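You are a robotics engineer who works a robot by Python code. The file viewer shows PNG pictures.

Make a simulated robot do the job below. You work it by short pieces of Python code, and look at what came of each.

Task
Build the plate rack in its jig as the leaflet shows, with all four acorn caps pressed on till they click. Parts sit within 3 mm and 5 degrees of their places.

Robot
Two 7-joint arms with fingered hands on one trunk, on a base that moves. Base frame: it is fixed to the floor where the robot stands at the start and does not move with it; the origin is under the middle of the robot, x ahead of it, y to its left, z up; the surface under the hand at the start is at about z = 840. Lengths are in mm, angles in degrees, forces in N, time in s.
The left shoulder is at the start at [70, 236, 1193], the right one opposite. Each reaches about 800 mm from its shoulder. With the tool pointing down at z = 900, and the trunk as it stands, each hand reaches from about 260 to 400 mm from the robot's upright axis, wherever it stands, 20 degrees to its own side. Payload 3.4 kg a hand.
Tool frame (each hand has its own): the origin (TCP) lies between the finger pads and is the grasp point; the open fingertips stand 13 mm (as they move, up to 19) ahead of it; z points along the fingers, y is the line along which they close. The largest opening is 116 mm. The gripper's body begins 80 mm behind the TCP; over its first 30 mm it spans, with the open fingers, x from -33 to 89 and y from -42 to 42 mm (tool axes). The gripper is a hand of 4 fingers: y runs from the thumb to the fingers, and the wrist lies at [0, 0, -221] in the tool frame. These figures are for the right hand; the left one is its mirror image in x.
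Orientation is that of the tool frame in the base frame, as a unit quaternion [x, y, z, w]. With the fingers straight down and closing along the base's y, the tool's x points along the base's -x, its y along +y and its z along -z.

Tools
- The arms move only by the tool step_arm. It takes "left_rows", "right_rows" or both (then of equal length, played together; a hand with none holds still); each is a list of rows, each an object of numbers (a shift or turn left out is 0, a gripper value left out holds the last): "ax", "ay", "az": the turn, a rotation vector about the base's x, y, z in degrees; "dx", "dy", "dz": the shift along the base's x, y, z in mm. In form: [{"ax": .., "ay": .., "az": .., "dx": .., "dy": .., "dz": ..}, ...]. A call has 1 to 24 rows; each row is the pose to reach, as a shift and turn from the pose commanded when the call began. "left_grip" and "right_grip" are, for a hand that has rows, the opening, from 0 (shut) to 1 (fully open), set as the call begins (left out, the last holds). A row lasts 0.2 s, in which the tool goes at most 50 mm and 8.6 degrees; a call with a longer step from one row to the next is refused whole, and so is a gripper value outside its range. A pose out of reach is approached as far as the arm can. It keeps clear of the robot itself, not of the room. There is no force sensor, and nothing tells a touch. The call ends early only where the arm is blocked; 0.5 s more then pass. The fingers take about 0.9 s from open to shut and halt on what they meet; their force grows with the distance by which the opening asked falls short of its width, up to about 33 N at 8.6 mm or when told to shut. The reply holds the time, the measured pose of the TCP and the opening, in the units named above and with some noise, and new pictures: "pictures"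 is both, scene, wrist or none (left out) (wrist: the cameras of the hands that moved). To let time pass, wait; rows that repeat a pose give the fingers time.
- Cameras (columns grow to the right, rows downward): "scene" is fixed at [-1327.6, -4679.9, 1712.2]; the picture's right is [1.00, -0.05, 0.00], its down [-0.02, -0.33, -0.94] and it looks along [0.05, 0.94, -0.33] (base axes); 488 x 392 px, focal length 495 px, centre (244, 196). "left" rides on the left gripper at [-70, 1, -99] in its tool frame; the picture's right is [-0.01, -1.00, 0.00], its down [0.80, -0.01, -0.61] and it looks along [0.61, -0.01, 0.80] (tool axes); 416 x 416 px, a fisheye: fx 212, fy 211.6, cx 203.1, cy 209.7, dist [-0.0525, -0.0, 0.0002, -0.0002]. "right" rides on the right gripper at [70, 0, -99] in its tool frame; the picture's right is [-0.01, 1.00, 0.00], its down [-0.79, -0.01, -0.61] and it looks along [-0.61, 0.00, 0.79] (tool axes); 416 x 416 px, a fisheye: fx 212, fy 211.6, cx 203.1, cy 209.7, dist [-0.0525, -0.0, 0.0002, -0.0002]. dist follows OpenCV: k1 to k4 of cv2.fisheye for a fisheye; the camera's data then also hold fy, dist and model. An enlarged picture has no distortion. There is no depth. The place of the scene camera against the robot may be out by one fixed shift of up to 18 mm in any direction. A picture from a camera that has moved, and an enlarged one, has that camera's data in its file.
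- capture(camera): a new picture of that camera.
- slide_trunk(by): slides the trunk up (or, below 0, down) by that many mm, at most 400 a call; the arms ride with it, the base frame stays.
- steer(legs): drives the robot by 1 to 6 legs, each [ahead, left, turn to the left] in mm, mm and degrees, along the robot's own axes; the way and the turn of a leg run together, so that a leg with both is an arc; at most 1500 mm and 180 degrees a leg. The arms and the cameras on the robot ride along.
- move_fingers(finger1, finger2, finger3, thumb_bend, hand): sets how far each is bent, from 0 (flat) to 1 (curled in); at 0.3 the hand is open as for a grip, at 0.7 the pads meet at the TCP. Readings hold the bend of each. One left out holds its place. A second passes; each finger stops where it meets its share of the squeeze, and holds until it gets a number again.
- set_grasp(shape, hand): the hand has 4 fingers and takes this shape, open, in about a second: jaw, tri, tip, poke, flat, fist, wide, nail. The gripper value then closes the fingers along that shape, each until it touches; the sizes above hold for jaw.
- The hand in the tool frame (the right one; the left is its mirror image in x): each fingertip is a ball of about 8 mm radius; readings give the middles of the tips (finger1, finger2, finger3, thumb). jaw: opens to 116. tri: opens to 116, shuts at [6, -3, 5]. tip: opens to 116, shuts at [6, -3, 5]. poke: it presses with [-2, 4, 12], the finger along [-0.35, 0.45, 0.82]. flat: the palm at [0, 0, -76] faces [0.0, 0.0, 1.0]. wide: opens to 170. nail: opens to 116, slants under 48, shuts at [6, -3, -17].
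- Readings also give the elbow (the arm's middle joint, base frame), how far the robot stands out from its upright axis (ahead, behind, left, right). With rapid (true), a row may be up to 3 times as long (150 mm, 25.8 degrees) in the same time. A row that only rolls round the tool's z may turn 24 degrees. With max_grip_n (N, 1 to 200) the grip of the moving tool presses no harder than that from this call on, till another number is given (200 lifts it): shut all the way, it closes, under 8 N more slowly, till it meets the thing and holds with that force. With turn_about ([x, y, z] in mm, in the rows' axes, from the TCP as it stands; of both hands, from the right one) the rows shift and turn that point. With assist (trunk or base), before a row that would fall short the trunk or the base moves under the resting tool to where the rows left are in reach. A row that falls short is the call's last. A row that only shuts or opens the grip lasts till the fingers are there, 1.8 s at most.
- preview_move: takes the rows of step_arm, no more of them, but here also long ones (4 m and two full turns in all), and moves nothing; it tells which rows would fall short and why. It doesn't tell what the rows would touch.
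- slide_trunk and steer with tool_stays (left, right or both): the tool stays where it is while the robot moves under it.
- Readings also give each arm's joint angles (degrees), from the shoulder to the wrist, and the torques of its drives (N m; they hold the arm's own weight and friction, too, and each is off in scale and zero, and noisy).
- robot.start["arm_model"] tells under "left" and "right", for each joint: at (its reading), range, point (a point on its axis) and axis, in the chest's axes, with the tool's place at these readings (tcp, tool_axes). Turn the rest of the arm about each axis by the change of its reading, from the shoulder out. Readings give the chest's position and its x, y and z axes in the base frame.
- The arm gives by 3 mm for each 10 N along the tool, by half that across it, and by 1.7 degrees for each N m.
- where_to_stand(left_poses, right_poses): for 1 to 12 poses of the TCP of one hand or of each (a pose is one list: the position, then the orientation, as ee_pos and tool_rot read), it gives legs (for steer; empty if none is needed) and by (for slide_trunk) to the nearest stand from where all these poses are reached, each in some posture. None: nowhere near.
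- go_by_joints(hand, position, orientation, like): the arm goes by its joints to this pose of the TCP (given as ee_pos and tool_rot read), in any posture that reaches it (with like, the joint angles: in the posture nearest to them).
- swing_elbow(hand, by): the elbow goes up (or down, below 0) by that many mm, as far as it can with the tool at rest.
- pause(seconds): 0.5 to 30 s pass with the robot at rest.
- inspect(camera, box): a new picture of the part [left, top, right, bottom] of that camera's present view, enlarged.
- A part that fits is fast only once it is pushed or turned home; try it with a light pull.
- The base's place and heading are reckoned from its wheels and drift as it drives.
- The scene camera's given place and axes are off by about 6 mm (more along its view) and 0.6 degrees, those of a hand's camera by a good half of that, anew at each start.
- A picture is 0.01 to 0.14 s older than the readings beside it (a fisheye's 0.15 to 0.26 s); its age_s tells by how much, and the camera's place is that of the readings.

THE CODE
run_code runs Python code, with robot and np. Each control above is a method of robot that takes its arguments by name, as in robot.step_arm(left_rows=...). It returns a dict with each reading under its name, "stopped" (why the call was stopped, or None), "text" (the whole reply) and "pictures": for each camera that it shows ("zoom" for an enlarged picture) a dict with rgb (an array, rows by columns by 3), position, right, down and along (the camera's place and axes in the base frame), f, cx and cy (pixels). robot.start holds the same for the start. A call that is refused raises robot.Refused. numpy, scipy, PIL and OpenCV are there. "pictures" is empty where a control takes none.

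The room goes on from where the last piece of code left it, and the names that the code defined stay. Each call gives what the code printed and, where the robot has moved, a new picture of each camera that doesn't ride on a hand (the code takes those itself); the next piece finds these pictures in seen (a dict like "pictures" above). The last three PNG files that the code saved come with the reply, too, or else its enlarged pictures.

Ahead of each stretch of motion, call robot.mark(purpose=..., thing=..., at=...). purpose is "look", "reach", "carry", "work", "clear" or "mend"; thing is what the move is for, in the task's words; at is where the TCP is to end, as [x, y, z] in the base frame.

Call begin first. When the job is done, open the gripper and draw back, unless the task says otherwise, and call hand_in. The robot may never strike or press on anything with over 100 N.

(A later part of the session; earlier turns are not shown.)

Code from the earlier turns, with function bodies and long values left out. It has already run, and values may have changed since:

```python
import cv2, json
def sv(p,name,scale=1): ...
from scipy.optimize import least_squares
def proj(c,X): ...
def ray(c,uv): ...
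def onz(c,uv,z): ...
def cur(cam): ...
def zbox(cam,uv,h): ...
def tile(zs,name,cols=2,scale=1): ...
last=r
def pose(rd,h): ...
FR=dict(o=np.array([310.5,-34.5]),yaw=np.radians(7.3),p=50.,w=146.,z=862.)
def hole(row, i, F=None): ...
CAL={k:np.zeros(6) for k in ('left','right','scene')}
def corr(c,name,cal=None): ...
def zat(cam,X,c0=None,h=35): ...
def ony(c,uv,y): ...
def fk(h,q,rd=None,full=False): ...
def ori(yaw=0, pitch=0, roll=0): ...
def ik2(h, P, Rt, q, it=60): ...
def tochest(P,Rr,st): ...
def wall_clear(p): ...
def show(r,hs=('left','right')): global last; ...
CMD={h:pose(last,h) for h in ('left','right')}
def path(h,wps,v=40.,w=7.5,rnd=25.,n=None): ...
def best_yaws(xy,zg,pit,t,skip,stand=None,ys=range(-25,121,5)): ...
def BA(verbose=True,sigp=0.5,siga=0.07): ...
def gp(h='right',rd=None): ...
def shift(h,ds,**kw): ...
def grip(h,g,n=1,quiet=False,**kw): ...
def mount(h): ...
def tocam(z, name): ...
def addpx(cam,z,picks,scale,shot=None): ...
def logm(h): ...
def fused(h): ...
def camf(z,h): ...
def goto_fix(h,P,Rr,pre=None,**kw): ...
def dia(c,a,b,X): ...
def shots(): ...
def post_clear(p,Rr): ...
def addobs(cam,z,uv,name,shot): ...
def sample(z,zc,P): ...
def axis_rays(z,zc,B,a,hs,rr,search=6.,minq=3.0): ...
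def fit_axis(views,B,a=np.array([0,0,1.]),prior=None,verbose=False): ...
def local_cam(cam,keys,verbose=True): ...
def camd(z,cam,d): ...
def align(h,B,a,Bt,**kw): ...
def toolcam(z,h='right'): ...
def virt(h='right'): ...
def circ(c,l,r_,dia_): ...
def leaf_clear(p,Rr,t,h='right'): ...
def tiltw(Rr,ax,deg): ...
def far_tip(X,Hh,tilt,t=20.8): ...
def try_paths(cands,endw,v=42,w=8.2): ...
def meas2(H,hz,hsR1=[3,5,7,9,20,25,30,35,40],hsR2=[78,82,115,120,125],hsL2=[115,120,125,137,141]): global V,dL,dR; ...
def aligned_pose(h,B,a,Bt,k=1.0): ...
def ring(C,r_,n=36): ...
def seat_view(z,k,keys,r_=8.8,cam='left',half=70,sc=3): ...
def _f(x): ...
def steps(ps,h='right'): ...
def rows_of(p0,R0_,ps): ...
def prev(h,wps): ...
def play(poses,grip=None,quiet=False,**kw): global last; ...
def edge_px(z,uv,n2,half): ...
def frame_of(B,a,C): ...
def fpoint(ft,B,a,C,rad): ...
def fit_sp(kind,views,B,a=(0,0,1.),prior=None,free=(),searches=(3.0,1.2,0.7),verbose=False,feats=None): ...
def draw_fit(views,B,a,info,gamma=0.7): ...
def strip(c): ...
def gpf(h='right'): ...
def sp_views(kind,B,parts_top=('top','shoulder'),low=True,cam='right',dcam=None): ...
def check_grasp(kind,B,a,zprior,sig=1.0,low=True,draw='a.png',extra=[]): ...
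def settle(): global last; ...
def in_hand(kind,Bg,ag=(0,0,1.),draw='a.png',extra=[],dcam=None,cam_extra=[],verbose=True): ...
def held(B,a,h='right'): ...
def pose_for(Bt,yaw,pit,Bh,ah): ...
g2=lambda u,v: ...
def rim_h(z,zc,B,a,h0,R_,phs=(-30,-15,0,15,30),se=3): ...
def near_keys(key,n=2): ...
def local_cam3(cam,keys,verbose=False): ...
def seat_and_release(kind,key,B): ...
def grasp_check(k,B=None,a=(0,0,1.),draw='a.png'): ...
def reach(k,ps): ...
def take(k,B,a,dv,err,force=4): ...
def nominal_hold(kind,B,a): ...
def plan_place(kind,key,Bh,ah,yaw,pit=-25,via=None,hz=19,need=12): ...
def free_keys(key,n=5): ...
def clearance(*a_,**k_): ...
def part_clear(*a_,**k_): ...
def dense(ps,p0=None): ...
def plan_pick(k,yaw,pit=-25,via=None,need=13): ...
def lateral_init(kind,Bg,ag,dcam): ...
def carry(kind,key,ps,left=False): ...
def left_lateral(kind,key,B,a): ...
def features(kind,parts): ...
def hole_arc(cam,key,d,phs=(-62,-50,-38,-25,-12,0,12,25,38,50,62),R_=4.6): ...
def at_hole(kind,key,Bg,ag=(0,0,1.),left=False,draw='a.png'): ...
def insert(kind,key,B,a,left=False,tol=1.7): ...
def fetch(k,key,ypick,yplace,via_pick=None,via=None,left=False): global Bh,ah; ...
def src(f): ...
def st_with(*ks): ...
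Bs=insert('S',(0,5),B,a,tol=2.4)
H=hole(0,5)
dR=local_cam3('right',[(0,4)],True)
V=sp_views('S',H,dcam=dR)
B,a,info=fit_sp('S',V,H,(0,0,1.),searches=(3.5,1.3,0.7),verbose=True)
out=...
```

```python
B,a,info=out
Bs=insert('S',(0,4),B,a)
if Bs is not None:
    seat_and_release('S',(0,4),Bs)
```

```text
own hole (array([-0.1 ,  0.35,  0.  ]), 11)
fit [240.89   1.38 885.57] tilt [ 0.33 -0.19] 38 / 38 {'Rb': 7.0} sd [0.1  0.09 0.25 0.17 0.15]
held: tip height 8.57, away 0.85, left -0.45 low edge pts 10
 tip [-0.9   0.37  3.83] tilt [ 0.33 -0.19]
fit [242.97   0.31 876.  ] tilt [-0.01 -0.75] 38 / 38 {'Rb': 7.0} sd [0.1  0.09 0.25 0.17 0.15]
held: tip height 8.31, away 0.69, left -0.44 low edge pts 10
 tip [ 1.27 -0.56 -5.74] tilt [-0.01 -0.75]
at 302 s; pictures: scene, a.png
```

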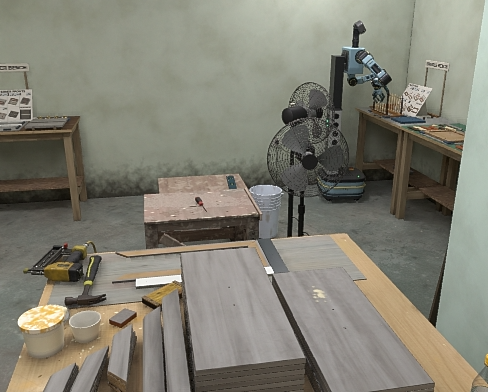

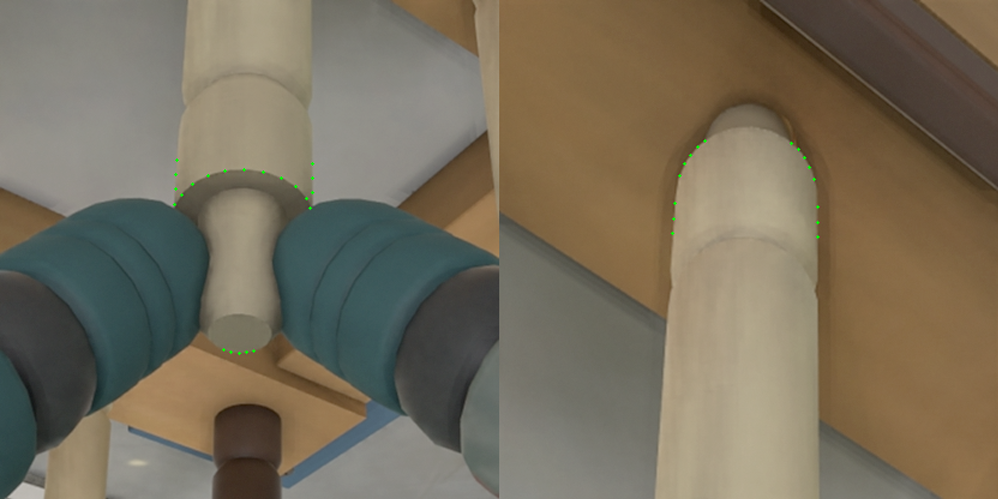

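```python
cl=cur('left'); cr=cur('right')
tile([cl,cr],'a.png',scale=1.6)
S0=robot.start['pictures']; print(S0.keys())
tile([S0['left'],S0['right']],'b.png',scale=1.8)
z=robot.inspect(camera='scene',box=[350,55,450,135])['pictures']['zoom']; sv(z,'c.png',2)
print(last['text'])
```

```text
dict_keys(['scene', 'right', 'left'])
time_s: 301.8
left_ee_pos: [350.5, 236.0, 985.2]
left_tool_rot: [-0.69, 0.714, -0.087, -0.087]
left_gripper_width: 115.9
left_shape: jaw
left_bend: [0.3, 0.3, 0.3, 0.3]
left_fingertips: [[-18.4, 66.0, 5.5], [19.6, 65.8, 4.8], [19.4, -65.8, 4.6], [-19.1, -66.3, 4.7]]
left_joint angles: [6.0, 13.0, -3.6, 105.6, -151.0, 108.2, 10.2]
left_joint torques: [6.68, 1.16, 1.29, 5.55, 0.19, -0.07, -0.06]
left_elbow: [56.2, 317.5, 1121.1]
right_ee_pos: [252.5, 9.9, 964.1]
right_tool_rot: [-0.353, 0.91, 0.062, 0.207]
right_gripper_width: 20.9
right_shape: tri
right_bend: [0.63, 0.63, 0.63, 0.63]
right_fingertips: [[18.4, 17.4, 5.1], [-19.5, 17.7, 4.7], [-19.4, -18.3, 4.5], [19.6, -17.5, 4.9]]
right_joint angles: [42.7, 36.0, -93.5, 123.5, -160.0, 71.5, 142.1]
right_joint torques: [7.34, -0.47, 4.17, 3.68, -0.24, -0.19, 0.02]
right_elbow: [159.6, -348.9, 1207.8]
right joints allow a turn about the tool's z of: [40.0, -360.0]
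trunk travel left (down, up): [-890.0, 50.0]
robot x, y, heading: [-69.5, 25.8, -0.3]
stands out: [497.0, 263.0, 353.0, 433.0]
chest position: [-67.5, 25.7, 1382.4]
chest axes: [[1.0, 0.0008, -0.0019], [-0.0008, 1.0, -0.0002], [0.0019, 0.0002, 1.0]]
at 302 s; pictures: a.png, b.png, c.png
```

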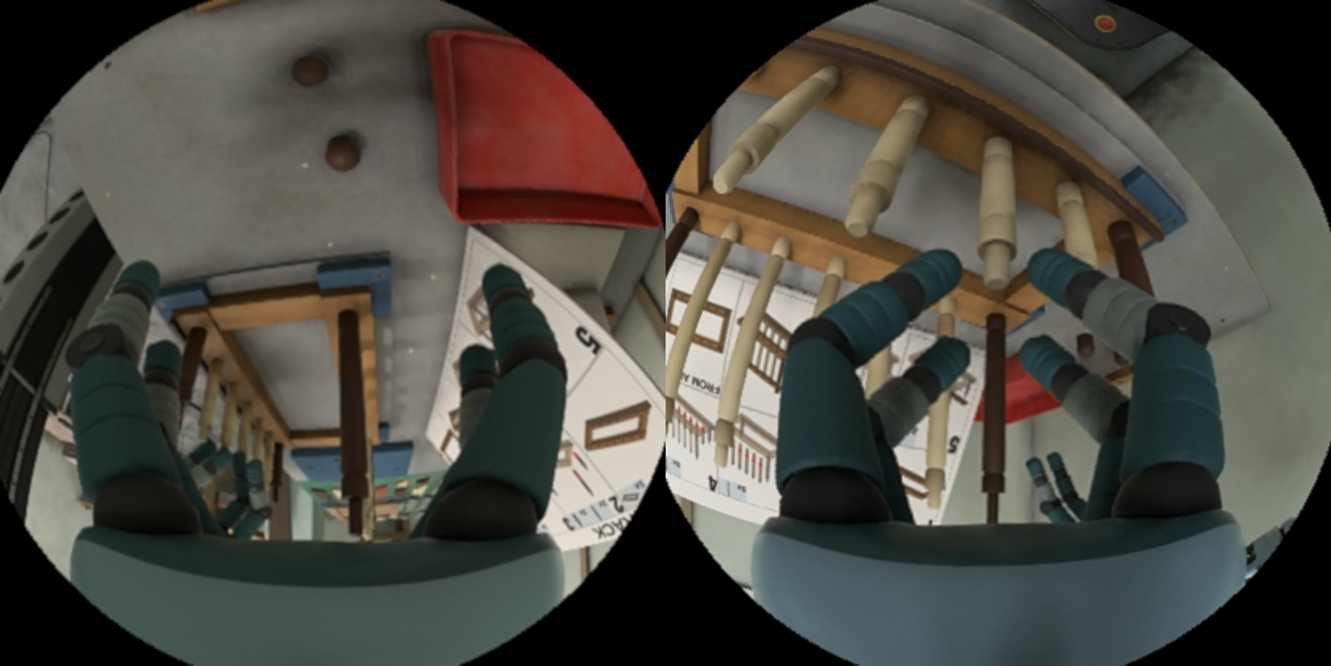

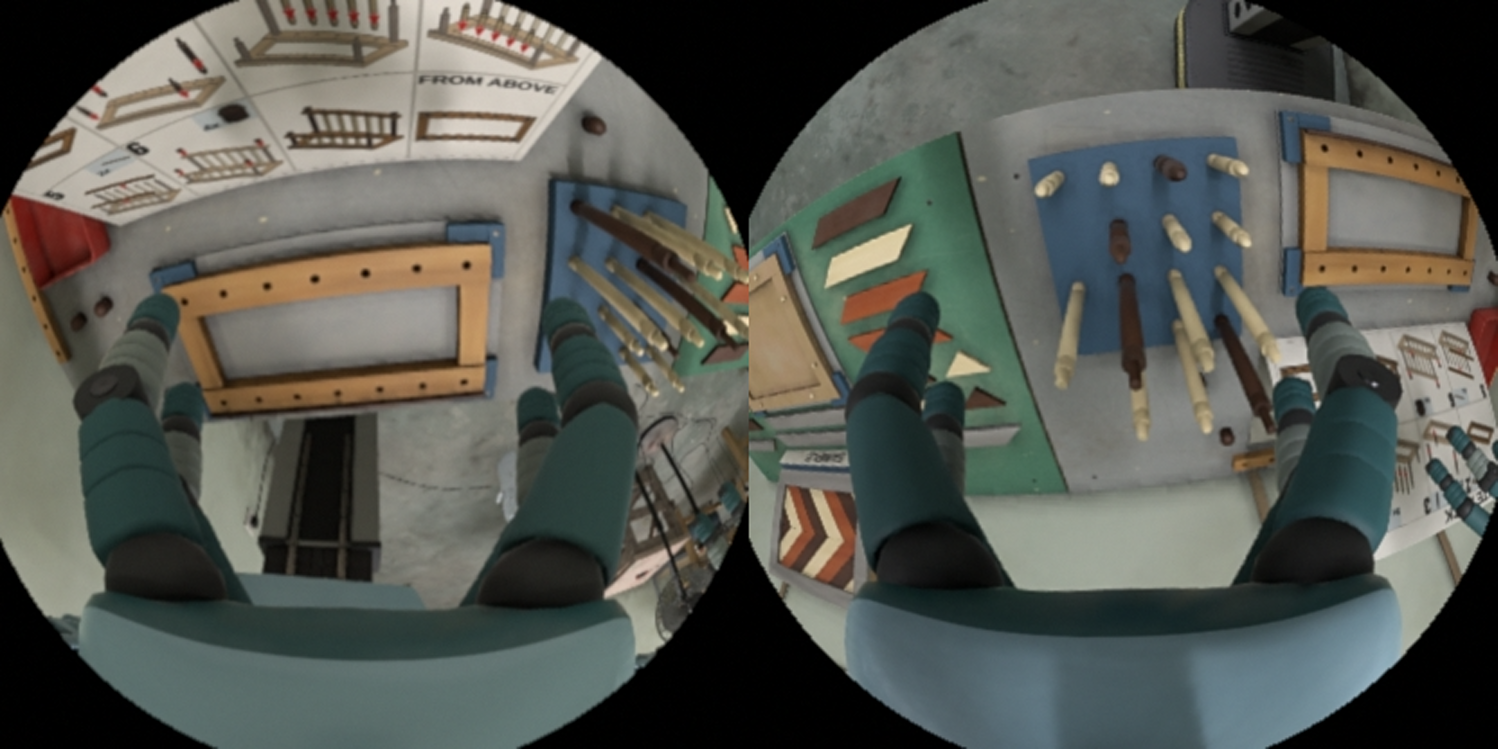

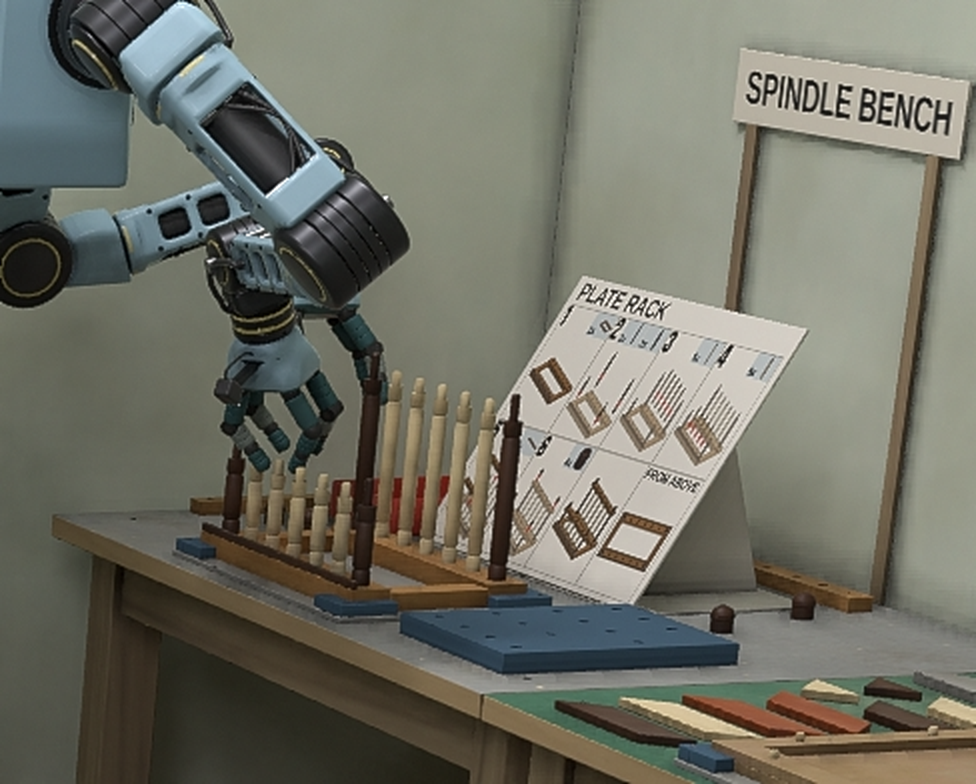

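```python
z=robot.inspect(camera='scene',box=[290,10,440,230])['pictures']['zoom']; sv(z,'a.png',1.2); print(z['rgb'].shape)
z=robot.inspect(camera='scene',box=[310,150,410,230])['pictures']['zoom']; sv(z,'b.png',2)
print(robot.start['stands out'], robot.start['chest position'])
for h in ('right',):
    P,RR,pts=fk(h,last[h+'_joint angles'],full=True)
    print(np.round(pts)); print([round(np.linalg.norm(pts[i+1]-pts[i])) for i in range(6)], np.linalg.norm(P-pts[-1]))
Rg=ori(97.4,0)
for P in ([745,-205,848],[760,-300,848]):
    r=robot.where_to_stand(right_poses=[list(P)+Rg.as_quat().tolist()]); print(r['text'])
```

```text
(392, 488, 3)
[550.0, 263.0, 288.0, 574.0] [2.9, -2.0, 1193.7]
[[  -0. -141. 1383.]
 [  -0. -208. 1383.]
 [  45. -256. 1334.]
 [ 160. -346. 1207.]
 [ 178. -250. 1179.]
 [ 176.  -44. 1165.]
 [ 195.  -30. 1115.]]
[67, 82, 194, 101, 206, 55] 166.40218240460254
legs: [[225.0, -150.0, 0.0], [0.0, 0.0, 30.0]]
by: -200.0
legs: [[225.0, -150.0, 0.0], [0.0, 0.0, 30.0]]
by: -200.0
at 302 s; pictures: scene, a.png, b.png
```

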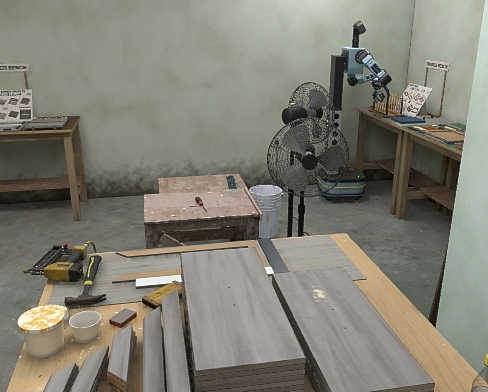

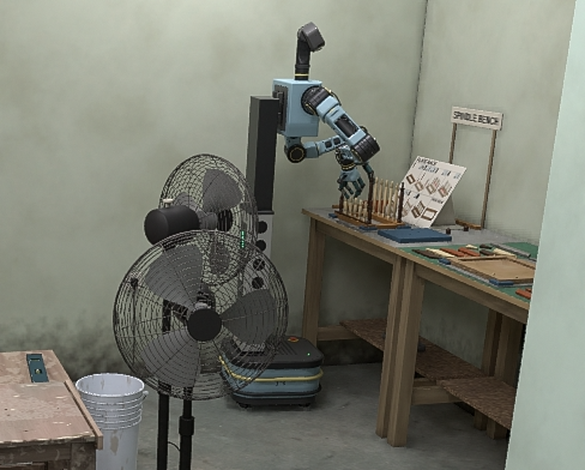

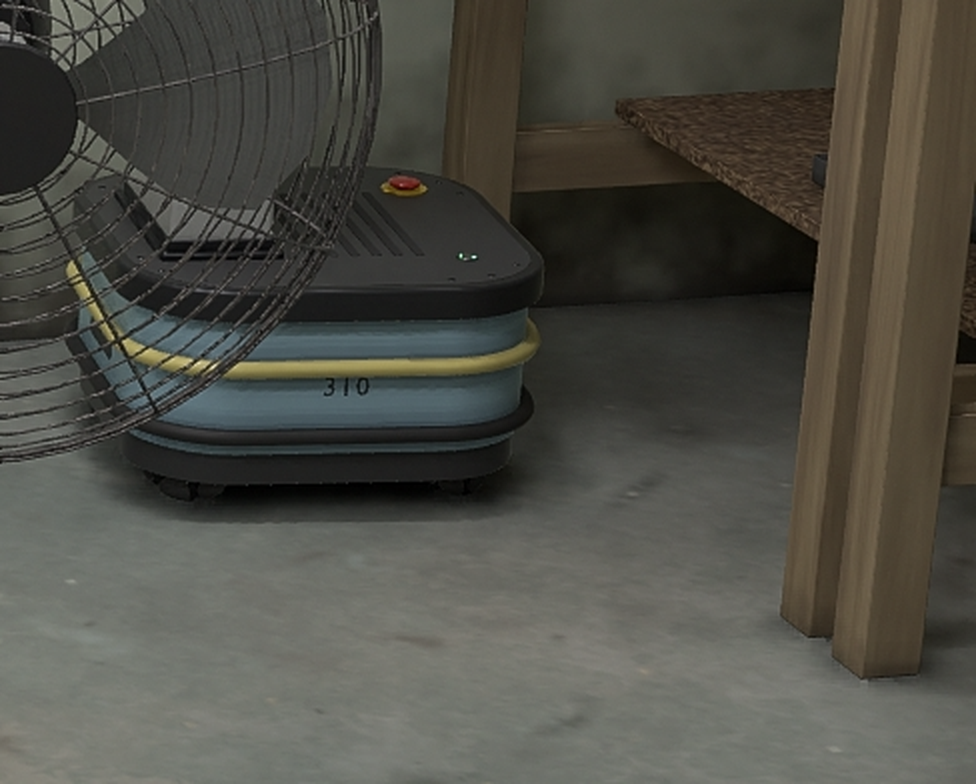

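```python
z1=robot.inspect(camera='scene',box=[350,55,450,135])['pictures']['zoom']
pts=[(hole(1,0)+[0,0,176],(515,395)),(hole(1,0),(497,578)),(hole(1,6)+[0,0,176],(375,343)),(hole(0,0),(360,583)),(hole(0,6),(232,531))]
def fsc(x):
    return np.concatenate([proj(corr(z1,'scene',np.r_[x,0,0,0]),X)*2-np.array(u) for X,u in pts]+[x[2:]*300])
s=least_squares(fsc,np.zeros(3)); print(np.degrees(s.x),s.fun); CAL['scene']=np.r_[s.x,0,0,0]
zb=robot.inspect(camera='scene',box=[310,150,410,230])['pictures']['zoom']; cb=corr(zb,'scene')
for n,u in [('leg R near corner',(808,636)),('leg R left corner',(780,615)),('leg green',(865,678)),('leg green left',(833,656)),('wheel rear',(180,499)),('wheel front',(460,495))]:
    print(n,onz(cb,np.array(u)/2,0))
za=robot.inspect(camera='scene',box=[290,10,440,230])['pictures']['zoom']; ca=corr(za,'scene')
for n,u,y in [('col front',(273,205),-40),('col back',(252,205),-40),('chest front bottom',(318,136),-115),('chest back bottom',(286,137),-115),('chest top front',(321,86),-115),('platform front',(325,360),-130)]:
    print(n,ony(ca,np.array(u)/1.2,y))
print('shelf left corner',ony(cb,np.array((616,103))/2,420),'platform front top',ony(cb,np.array((543,265))/2,-130))
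c1=corr(z1,'scene')
for n,u,zz in [('rail2 end front bottom',(851,611),840),('rail2 end back bottom',(871,610),840),('rail2 end front top',(852,598),856),('stand corner',(755,589),840),('leaflet foot',(638,601),840),('sign post',(878,604),840),('cap a',(722,630),840),('cap b',(802,617),840),('table front left',(52,516),840),('table front right',(482,693),840),('rail1 near end',(192,513),840)]:
    print(n,onz(c1,np.array(u)/2,zz))
```

```text
[-0.44  0.41  0.06] [ 1.67 -3.83 -0.64 -0.75  1.82  6.34 -0.32 -0.88 -2.56 -0.88  0.31]
leg R near corner [ 295.38 -530.48    0.  ]
leg R left corner [ 286.91 -476.45    0.  ]
leg green [ 312.71 -635.14    0.  ]
leg green left [ 301.72 -580.77    0.  ]
wheel rear [-216.14 -130.06    0.  ]
wheel front [  71.63 -134.31   -0.  ]
col front [-123.42  -40.    925.53]
col back [-217.61  -40.    926.33]
chest front bottom [  31.69 -115.   1230.97]
chest back bottom [-106.71 -115.   1227.47]
chest top front [  27.25 -115.   1436.38]
platform front [ 144.22 -130.    228.89]
shelf left corner [381.44 420.   253.65] platform front top [ 137.92 -130.    243.33]
rail2 end front bottom [ 738.11 -213.27  840.  ]
rail2 end back bottom [ 759.36 -209.34  840.  ]
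rail2 end front top [ 728.86 -231.7   856.  ]
stand corner [692.57 -97.82 840.  ]
leaflet foot [ 554.4  -152.98  840.  ]
sign post [ 779.16 -179.97  840.  ]
cap a [ 577.48 -298.55  840.  ]
cap b [ 678.87 -240.16  840.  ]
table front left [119.27 347.15 840.  ]
table front right [ 251.64 -567.82  840.  ]
rail1 near end [272.55 357.87 840.  ]
at 302 s; pictures: 1915_zoom.png, 1916_zoom.png, 1917_zoom.png
```

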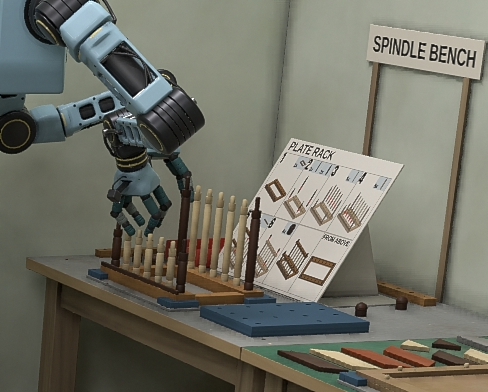

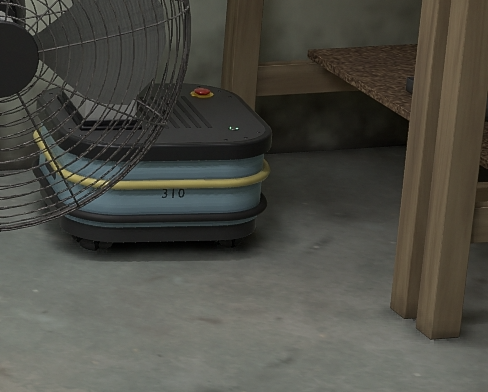

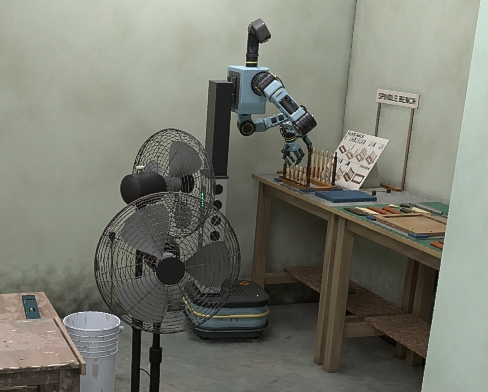

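```python
Ps={'drag0':((742,-193,870),ori(30,-35)),'drag1':((738,-440,870),ori(20,-35)),'mid':((740,-295,854),ori(93,0)),'up':((720,-310,1140),ori(93,0)),'over':((387,-28,1075),ori(97.4,0)),'down':((387,-28,1030),ori(97.4,0))}
q0=np.array(last['right_joint angles'])
for st in [(100,-150,15,60),(100,-150,15,120),(130,-150,15,60),(130,-150,15,120),(130,-150,15,189),(150,-170,20,120),(150,-170,20,189),(110,-170,25,120),(110,-170,30,189),(170,-150,7,120)]:
    o=[]
    for k,(p,Rr) in Ps.items():
        q,n,mg,Pn=ik2('right',*tochest(p,Rr,st),np.array([50,50,-70,90,-100,60,60.]),it=90)
        o.append('%s %.0f/%.0f(j%d)'%(k,n,mg.min(),np.argmin(mg)+1))
    q,n,mg,Pn=ik2('left',*tochest(*CMD['left'],st),np.array(last['left_joint angles']),it=60)
    print(st,o,'left %.0f/%.0f(j%d)'%(n,mg.min(),np.argmin(mg)+1))
```

```text
(100, -150, 15, 60) ['drag0 0/30(j5)', 'drag1 0/52(j5)', 'mid 0/44(j6)', 'up 0/21(j6)', 'over 0/32(j4)', 'down 0/31(j4)'] left 0/19(j4)
(100, -150, 15, 120) ['drag0 0/27(j5)', 'drag1 0/51(j5)', 'mid 0/32(j4)', 'up 0/26(j6)', 'over 0/31(j4)', 'down 0/32(j2)'] left 0/23(j4)
(130, -150, 15, 60) ['drag0 0/25(j5)', 'drag1 0/46(j5)', 'mid 0/44(j6)', 'up 0/21(j6)', 'over 0/29(j4)', 'down 0/28(j4)'] left 0/14(j4)
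(130, -150, 15, 120) ['drag0 0/20(j5)', 'drag1 0/43(j5)', 'mid 0/49(j6)', 'up 0/26(j6)', 'over 0/28(j4)', 'down 0/29(j2)'] left 0/18(j4)
(130, -150, 15, 189) ['drag0 0/17(j5)', 'drag1 0/46(j5)', 'mid 0/24(j4)', 'up 0/31(j6)', 'over 0/29(j2)', 'down 0/29(j2)'] left 0/25(j4)
(150, -170, 20, 120) ['drag0 0/12(j5)', 'drag1 0/31(j5)', 'mid 0/50(j6)', 'up 0/24(j6)', 'over 0/27(j4)', 'down 0/28(j2)'] left 0/21(j4)
(150, -170, 20, 189) ['drag0 0/7(j5)', 'drag1 0/32(j5)', 'mid 0/49(j4)', 'up 0/30(j6)', 'over 0/29(j2)', 'down 0/29(j2)'] left 0/28(j4)
(110, -170, 25, 120) ['drag0 0/17(j5)', 'drag1 0/38(j5)', 'mid 0/51(j6)', 'up 0/23(j6)', 'over 0/26(j4)', 'down 0/27(j4)'] left 0/32(j4)
(110, -170, 30, 189) ['drag0 0/11(j5)', 'drag1 0/42(j5)', 'mid 0/47(j4)', 'up 0/28(j6)', 'over 0/24(j4)', 'down 0/28(j4)'] left 0/39(j6)
(170, -150, 7, 120) ['drag0 0/17(j5)', 'drag1 0/36(j5)', 'mid 0/49(j6)', 'up 0/28(j6)', 'over 0/18(j2)', 'down 0/18(j2)'] left 0/7(j4)
at 302 s; pictures: none, as the robot has not moved
```

```python
p,Rr=CMD['right']
ps=path('right',[(p+[0,0,55],Rr),((300,-170,1022),ori(22,-28)),((360,-320,1010),ori(0,-40))],v=40,rnd=25)
dn=dense(ps); print(len(ps),min(clearance(*q,17.8) for q in dn if np.linalg.norm(q[0][:2]-p[:2])>8),prev('right',ps)[:200])
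robot.mark(purpose='reach',thing='top rail behind the leaflet',at=[360,-320,1010])
play({'right':ps}); settle()
cr=cur('right'); z=zat('right',np.array([735,-190,850.]),cr,32)
tile([cv2.resize(cr['rgb'],None,fx=2,fy=2),cv2.resize(z['rgb'],None,fx=2,fy=2)],'a.png'); zV1=z; cV1=cr
```

```text
12 (34.8, '(0, 0)') every row is in reach
t 305.4 stopped None
right [ 360.3 -321.2 1009.2] ypr [ -0.12 -40.13   0.65] w 20.6 q [-30.0, 80.0, -9.0, 125.0, -164.0, 40.0, 157.0] elbow [-0.2, -482.6, 1324.7]
  meas-cmd [ 0.3 -1.2 -0.8] [ 0.5  -0.13  0.3 ] tips [[18.4, 17.4, 5.1], [-19.5, 17.7, 4.7], [-19.4, -18.3, 4.5], [19.6, -17.5, 4.9]]
at 306 s; pictures: scene, a.png
```

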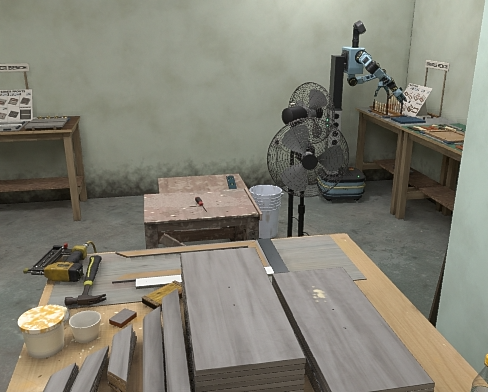

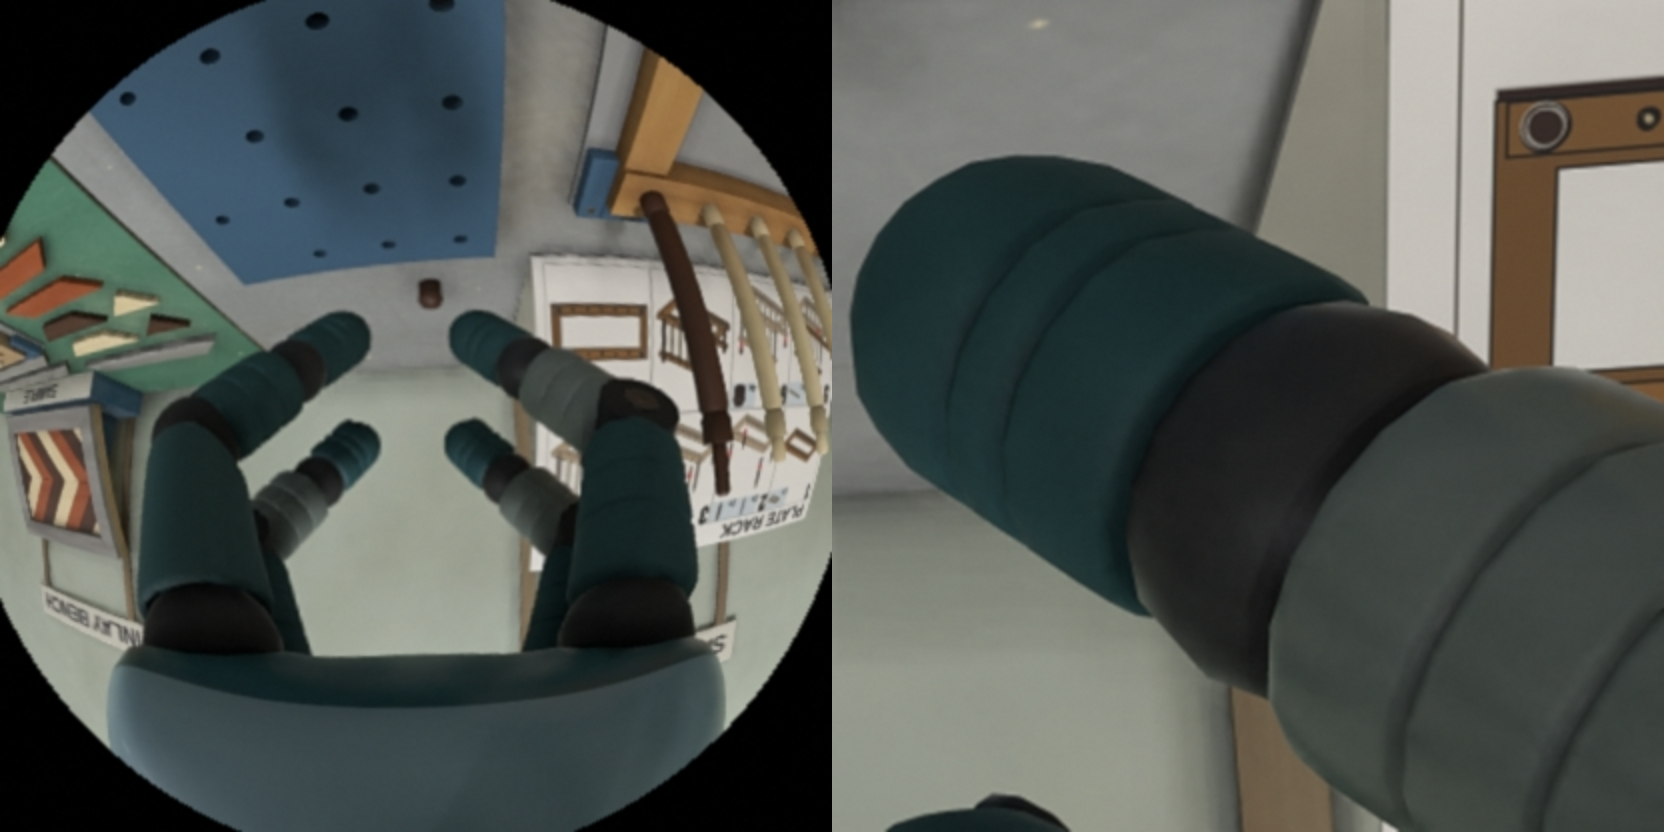

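```python
print(onz(corr(cV1,'right'),np.array([[400,368],[330,369]])/2,840), onz(corr(cV1,'right'),np.array([430,285])/2,840))
robot.mark(purpose='reach',thing='top rail behind the leaflet',at=[647,-328,1010])
r=robot.steer(legs=[[162,-207,20]],tool_stays='left'); show(r); print(r['robot x, y, heading'],r['chest position'], 'left elbow to wall',wall_clear(np.array(r['left_elbow'])))
settle()
for h in ('left','right'): CMD[h]=pose(last,h)
cr=cur('right'); cl=cur('left'); tile([cl,cr],'a.png',scale=2)
```

```text
[[ 800.62 -330.13  840.  ]
 [ 796.49 -427.83  840.  ]] [ 576.15 -299.83  840.  ]
t 312.1 stopped None
left [343.4 237.8 985.8] ypr [89.34 13.97 -0.08] w 115.9 q [-8.0, 24.0, 6.0, 115.0, -139.0, 111.0, -11.0] elbow [57.5, 202.1, 1135.7]
right [ 649.4 -321.1 1009.4] ypr [ 20.83 -40.02   0.39] w 20.6 q [-30.0, 79.0, -10.0, 125.0, -164.0, 40.0, 157.0] elbow [367.2, -598.9, 1322.5]
[127.7, -150.5, 20.9] [126.8, -152.2, 1383.4] left elbow to wall 230.40192000000002
at 313 s; pictures: scene, a.png
```

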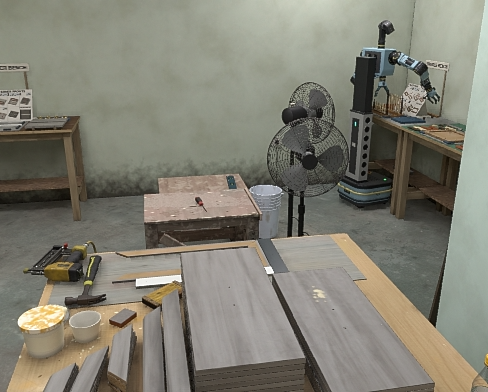

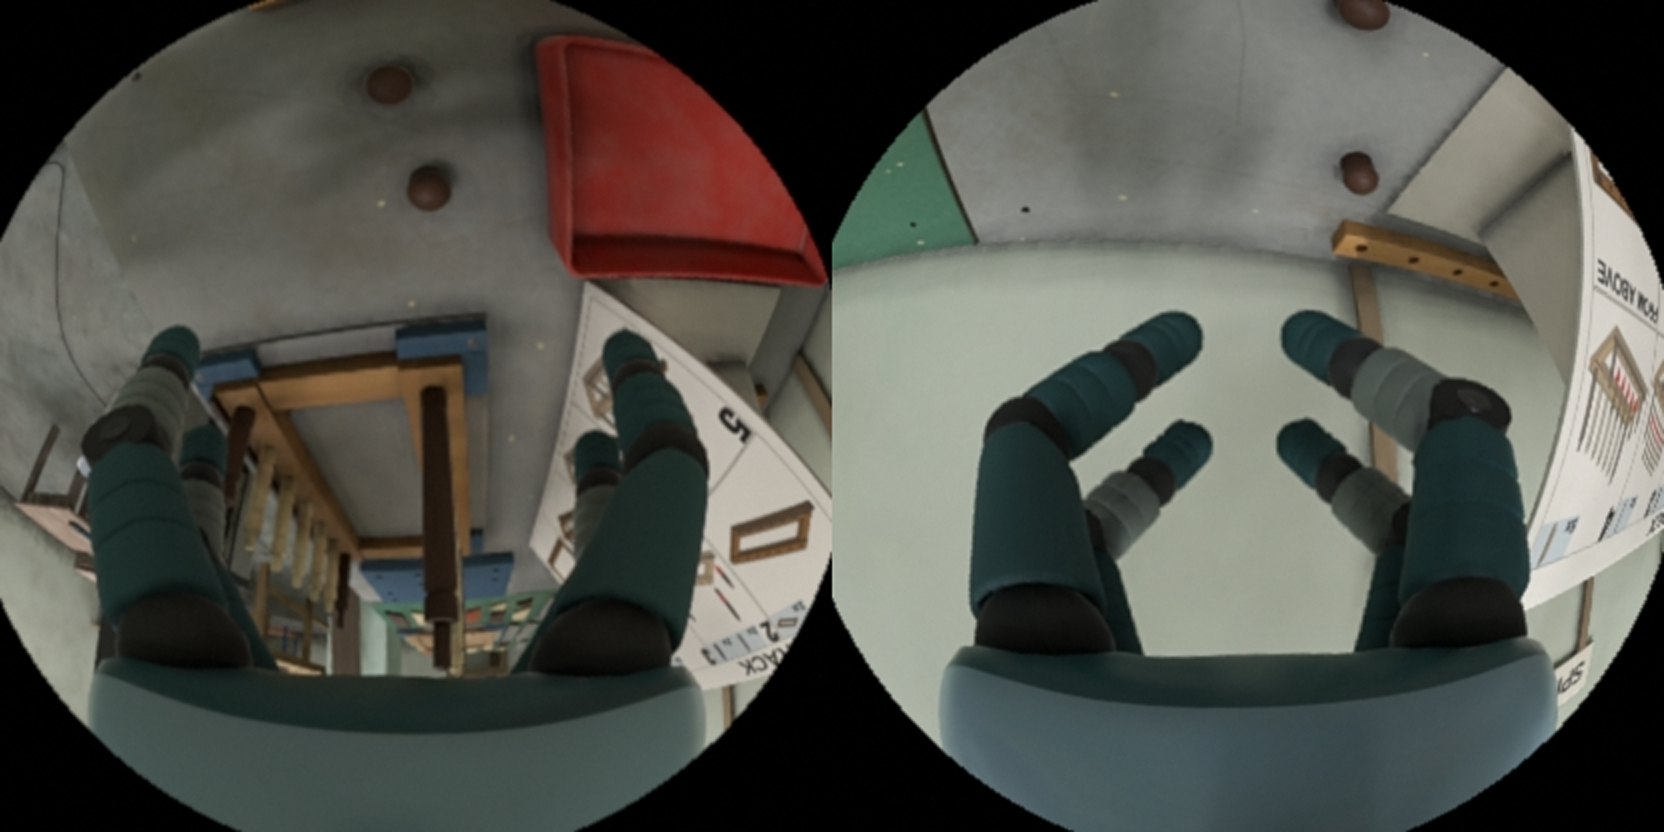

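```python
zR=zbox('right',(280,125),45); sv(zR,'a.png',3); print(zR['rgb'].shape, zR['f'])
zR2=zbox('right',(300,160),90); sv(zR2,'b.png',2.5)
```

```text
(416, 416, 3) 609.5
at 313 s; pictures: a.png, b.png
```

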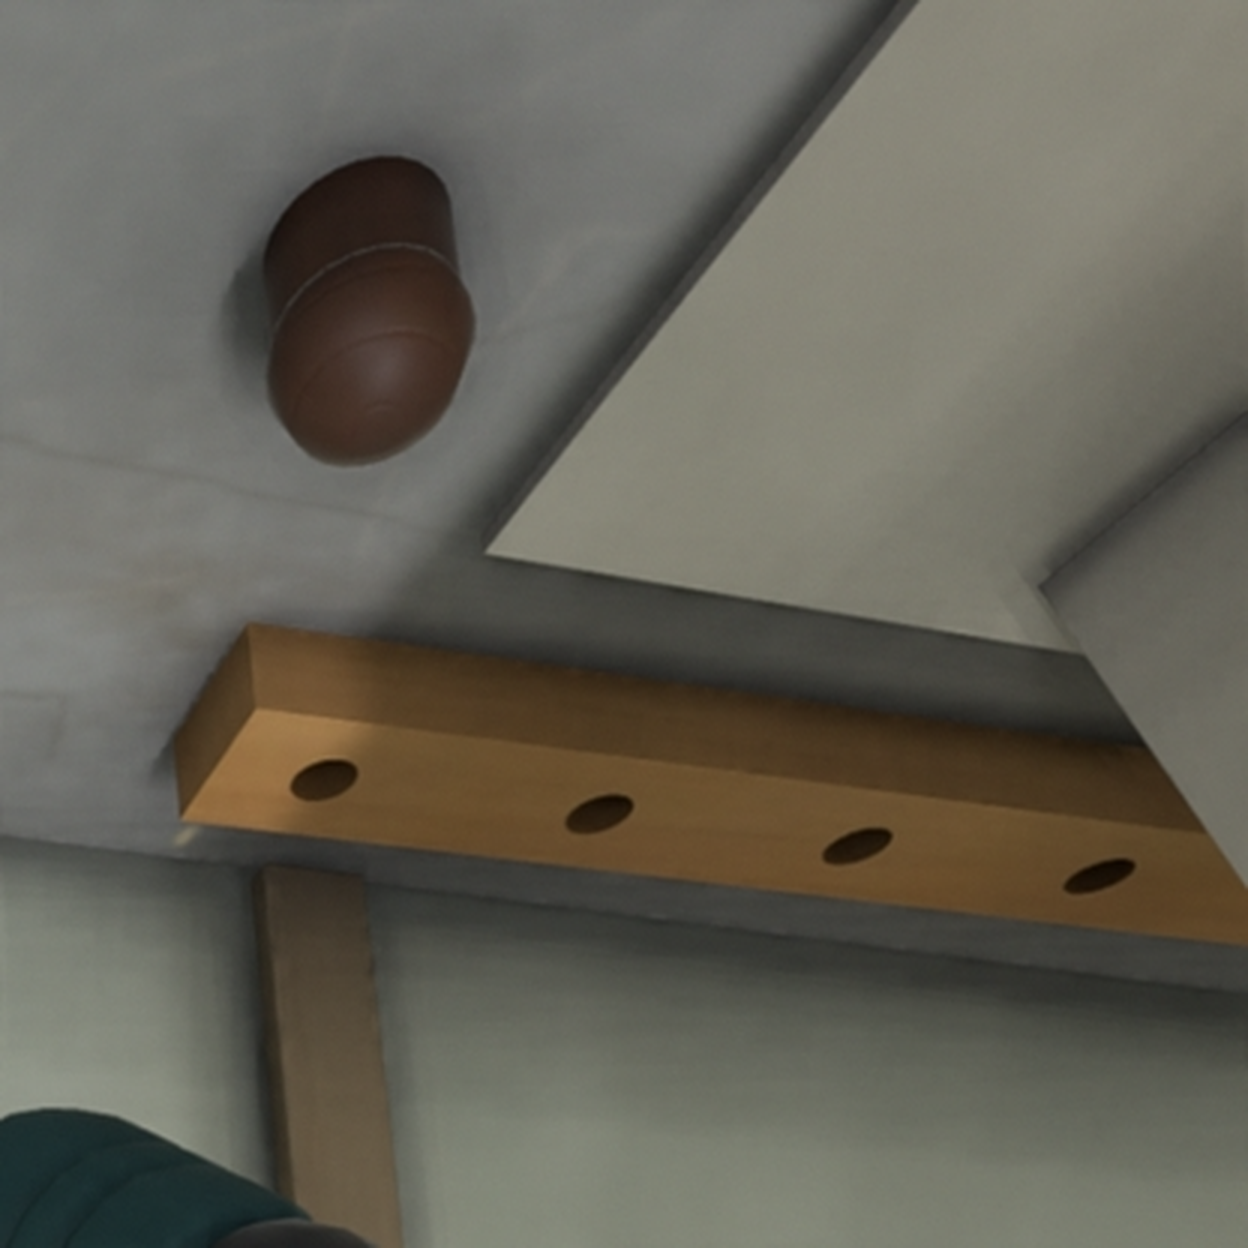

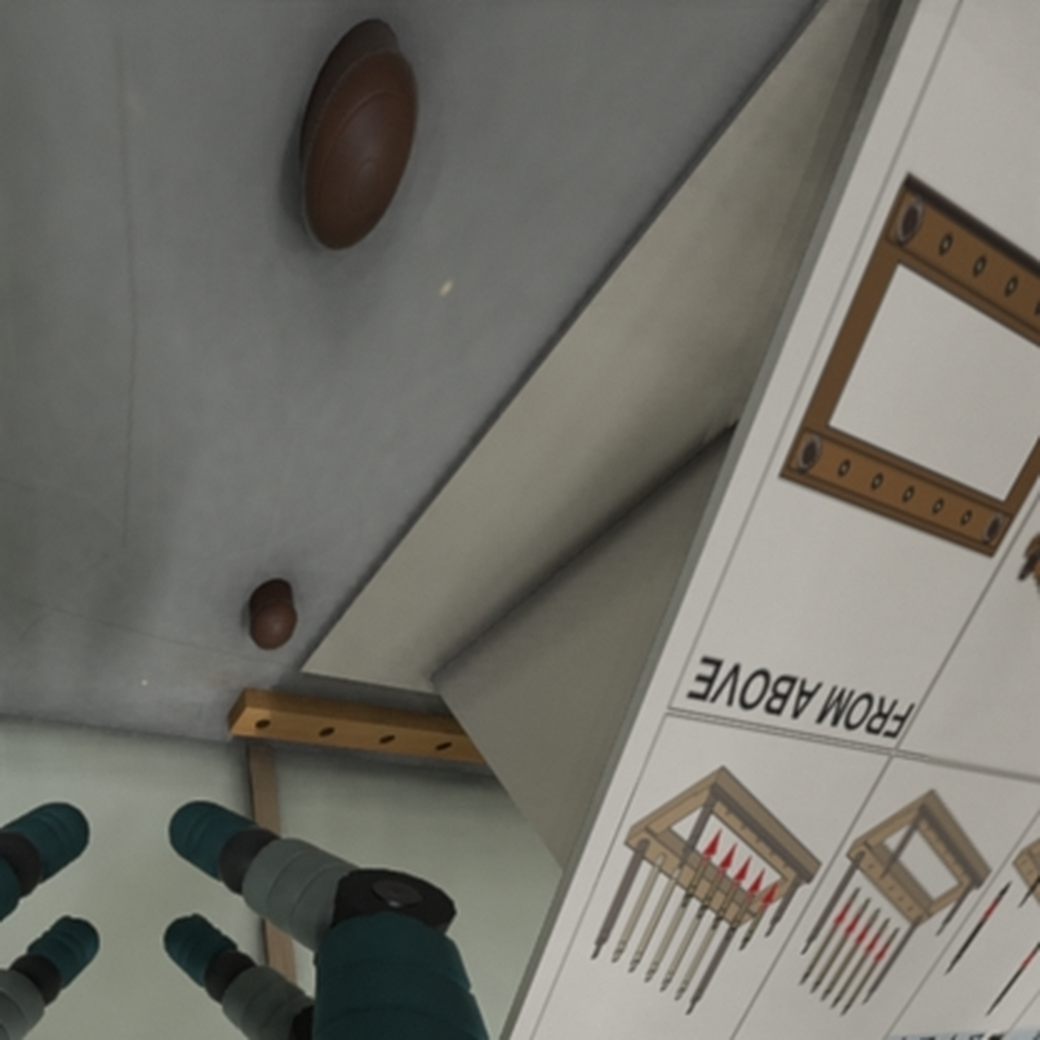

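```python
c=camf(zR,'right'); print(c['position'])
U=lambda u:(np.array(u,float)+0.5)/3-0.5
hs=[(324,780),(600,815),(857,846),(1099,876)]
for zz in (852,854,856):
    Hs=onz(c,U(hs),zz); print(zz,np.round(Hs[:,:2],1).tolist(),np.linalg.norm(np.diff(Hs,axis=0),axis=1))
for zz in (839,840,841):
    b=onz(c,U((248,625)),zz); d=ray(c,U((255,709))); p=c['position']; t=((b-p)[:2]@d[:2])/(d[:2]@d[:2]); print('corner',b,'top',p+t*d)
for n,u,zz in [('front top',(255,709),854),('back top',(182,817),854),('back bottom',(175,742),840),('front top far',(1205,832),854),('back top far',(1245,944),854),('front bottom far',(1142,746),840),('post fr',(266,868),840),('post fl',(362,875),840),('table back',(0,838),840),('table back2',(1240,992),840),('plate corner',(486,553),844),('plate back',(1084,656),844),('plate side',(915,3),844),('stand corner',(1041,587),844),('cap base',(385,158),840)]:
    print(n,onz(c,U(u),zz))
```

```text
[ 542.89 -364.69 1039.12]
852 [[745.1, -185.1], [737.4, -136.4], [729.5, -88.4], [721.7, -40.0]] [49.23 48.67 48.98]
854 [[742.9, -187.0], [735.3, -138.9], [727.5, -91.3], [719.8, -43.5]] [48.71 48.15 48.46]
856 [[740.7, -188.9], [733.3, -141.3], [725.5, -94.3], [717.9, -47.0]] [48.18 47.63 47.93]
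corner [ 733.56 -206.42  839.  ] top [ 733.65 -206.54  853.39]
corner [ 732.61 -207.21  840.  ] top [ 732.7  -207.33  854.32]
corner [ 731.65 -208.    841.  ] top [ 731.75 -208.12  855.25]
front top [ 733.03 -207.05  854.  ]
back top [ 757.93 -202.81  854.  ]
back bottom [ 758.21 -202.73  840.  ]
front top far [705.64 -39.21 854.  ]
back top far [725.17   4.36 854.  ]
front bottom far [706.21 -49.93 840.  ]
post fr [ 781.6  -167.73  840.  ]
post fl [ 777.63 -149.74  840.  ]
table back [ 789.61 -217.58  840.  ]
table back2 [750.95  51.15 840.  ]
plate corner [ 706.38 -187.24  844.  ]
plate back [692.12 -86.45 844.  ]
plate side [ 634.7  -198.41  844.  ]
stand corner [ 684.72 -106.73  844.  ]
cap base [ 668.33 -235.77  840.  ]
at 313 s; pictures: none, as the robot has not moved
```

```python
cc=corr(z1,'scene')
for u in [(577,5),(563,170),(548,335)]:
    d=ray(cc,np.array(u)/2); p=cc['position']; t=(427+0.128*p[0]-p[1])/(d[1]-0.128*d[0]); X=p+t*d; print('room corner',X,'-> back wall x at y=-200:',X[0]+(X[1]+200)*0.13)
robot.mark(purpose='reach',thing='top rail behind the leaflet',at=[742,-187,866])
r=robot.set_grasp(shape='poke',hand='right'); show(r,('right',)); print(r['right_fingertips'],r['right_bend']); settle()
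cr=cur('right'); z=robot.inspect(camera='scene',box=[405,75,455,115])['pictures']['zoom']
tile([cv2.resize(cr['rgb'],None,fx=2,fy=2),cv2.resize(z['rgb'],None,fx=2,fy=2)],'a.png')
```

```text
room corner [ 689.19  515.22 1346.46] -> back wall x at y=-200: 782.1645038512951
room corner [ 694.03  515.84 1176.08] -> back wall x at y=-200: 787.0897209939953
room corner [ 697.82  516.32 1001.78] -> back wall x at y=-200: 790.9457455951152
t 314.2 stopped None
right [ 649.4 -321.1 1009.4] ypr [ 20.83 -40.02   0.39] w 0.0 q [-30.0, 79.0, -10.0, 125.0, -164.0, 40.0, 157.0] elbow [366.8, -598.6, 1321.5]
[[19.1, 11.5, -18.8], [-19.1, 10.6, -17.3], [-19.3, -12.0, -17.2], [2.6, 3.2, 6.2]] [0.74, 0.73, 0.73, 0.24]
at 315 s; pictures: scene, a.png
```

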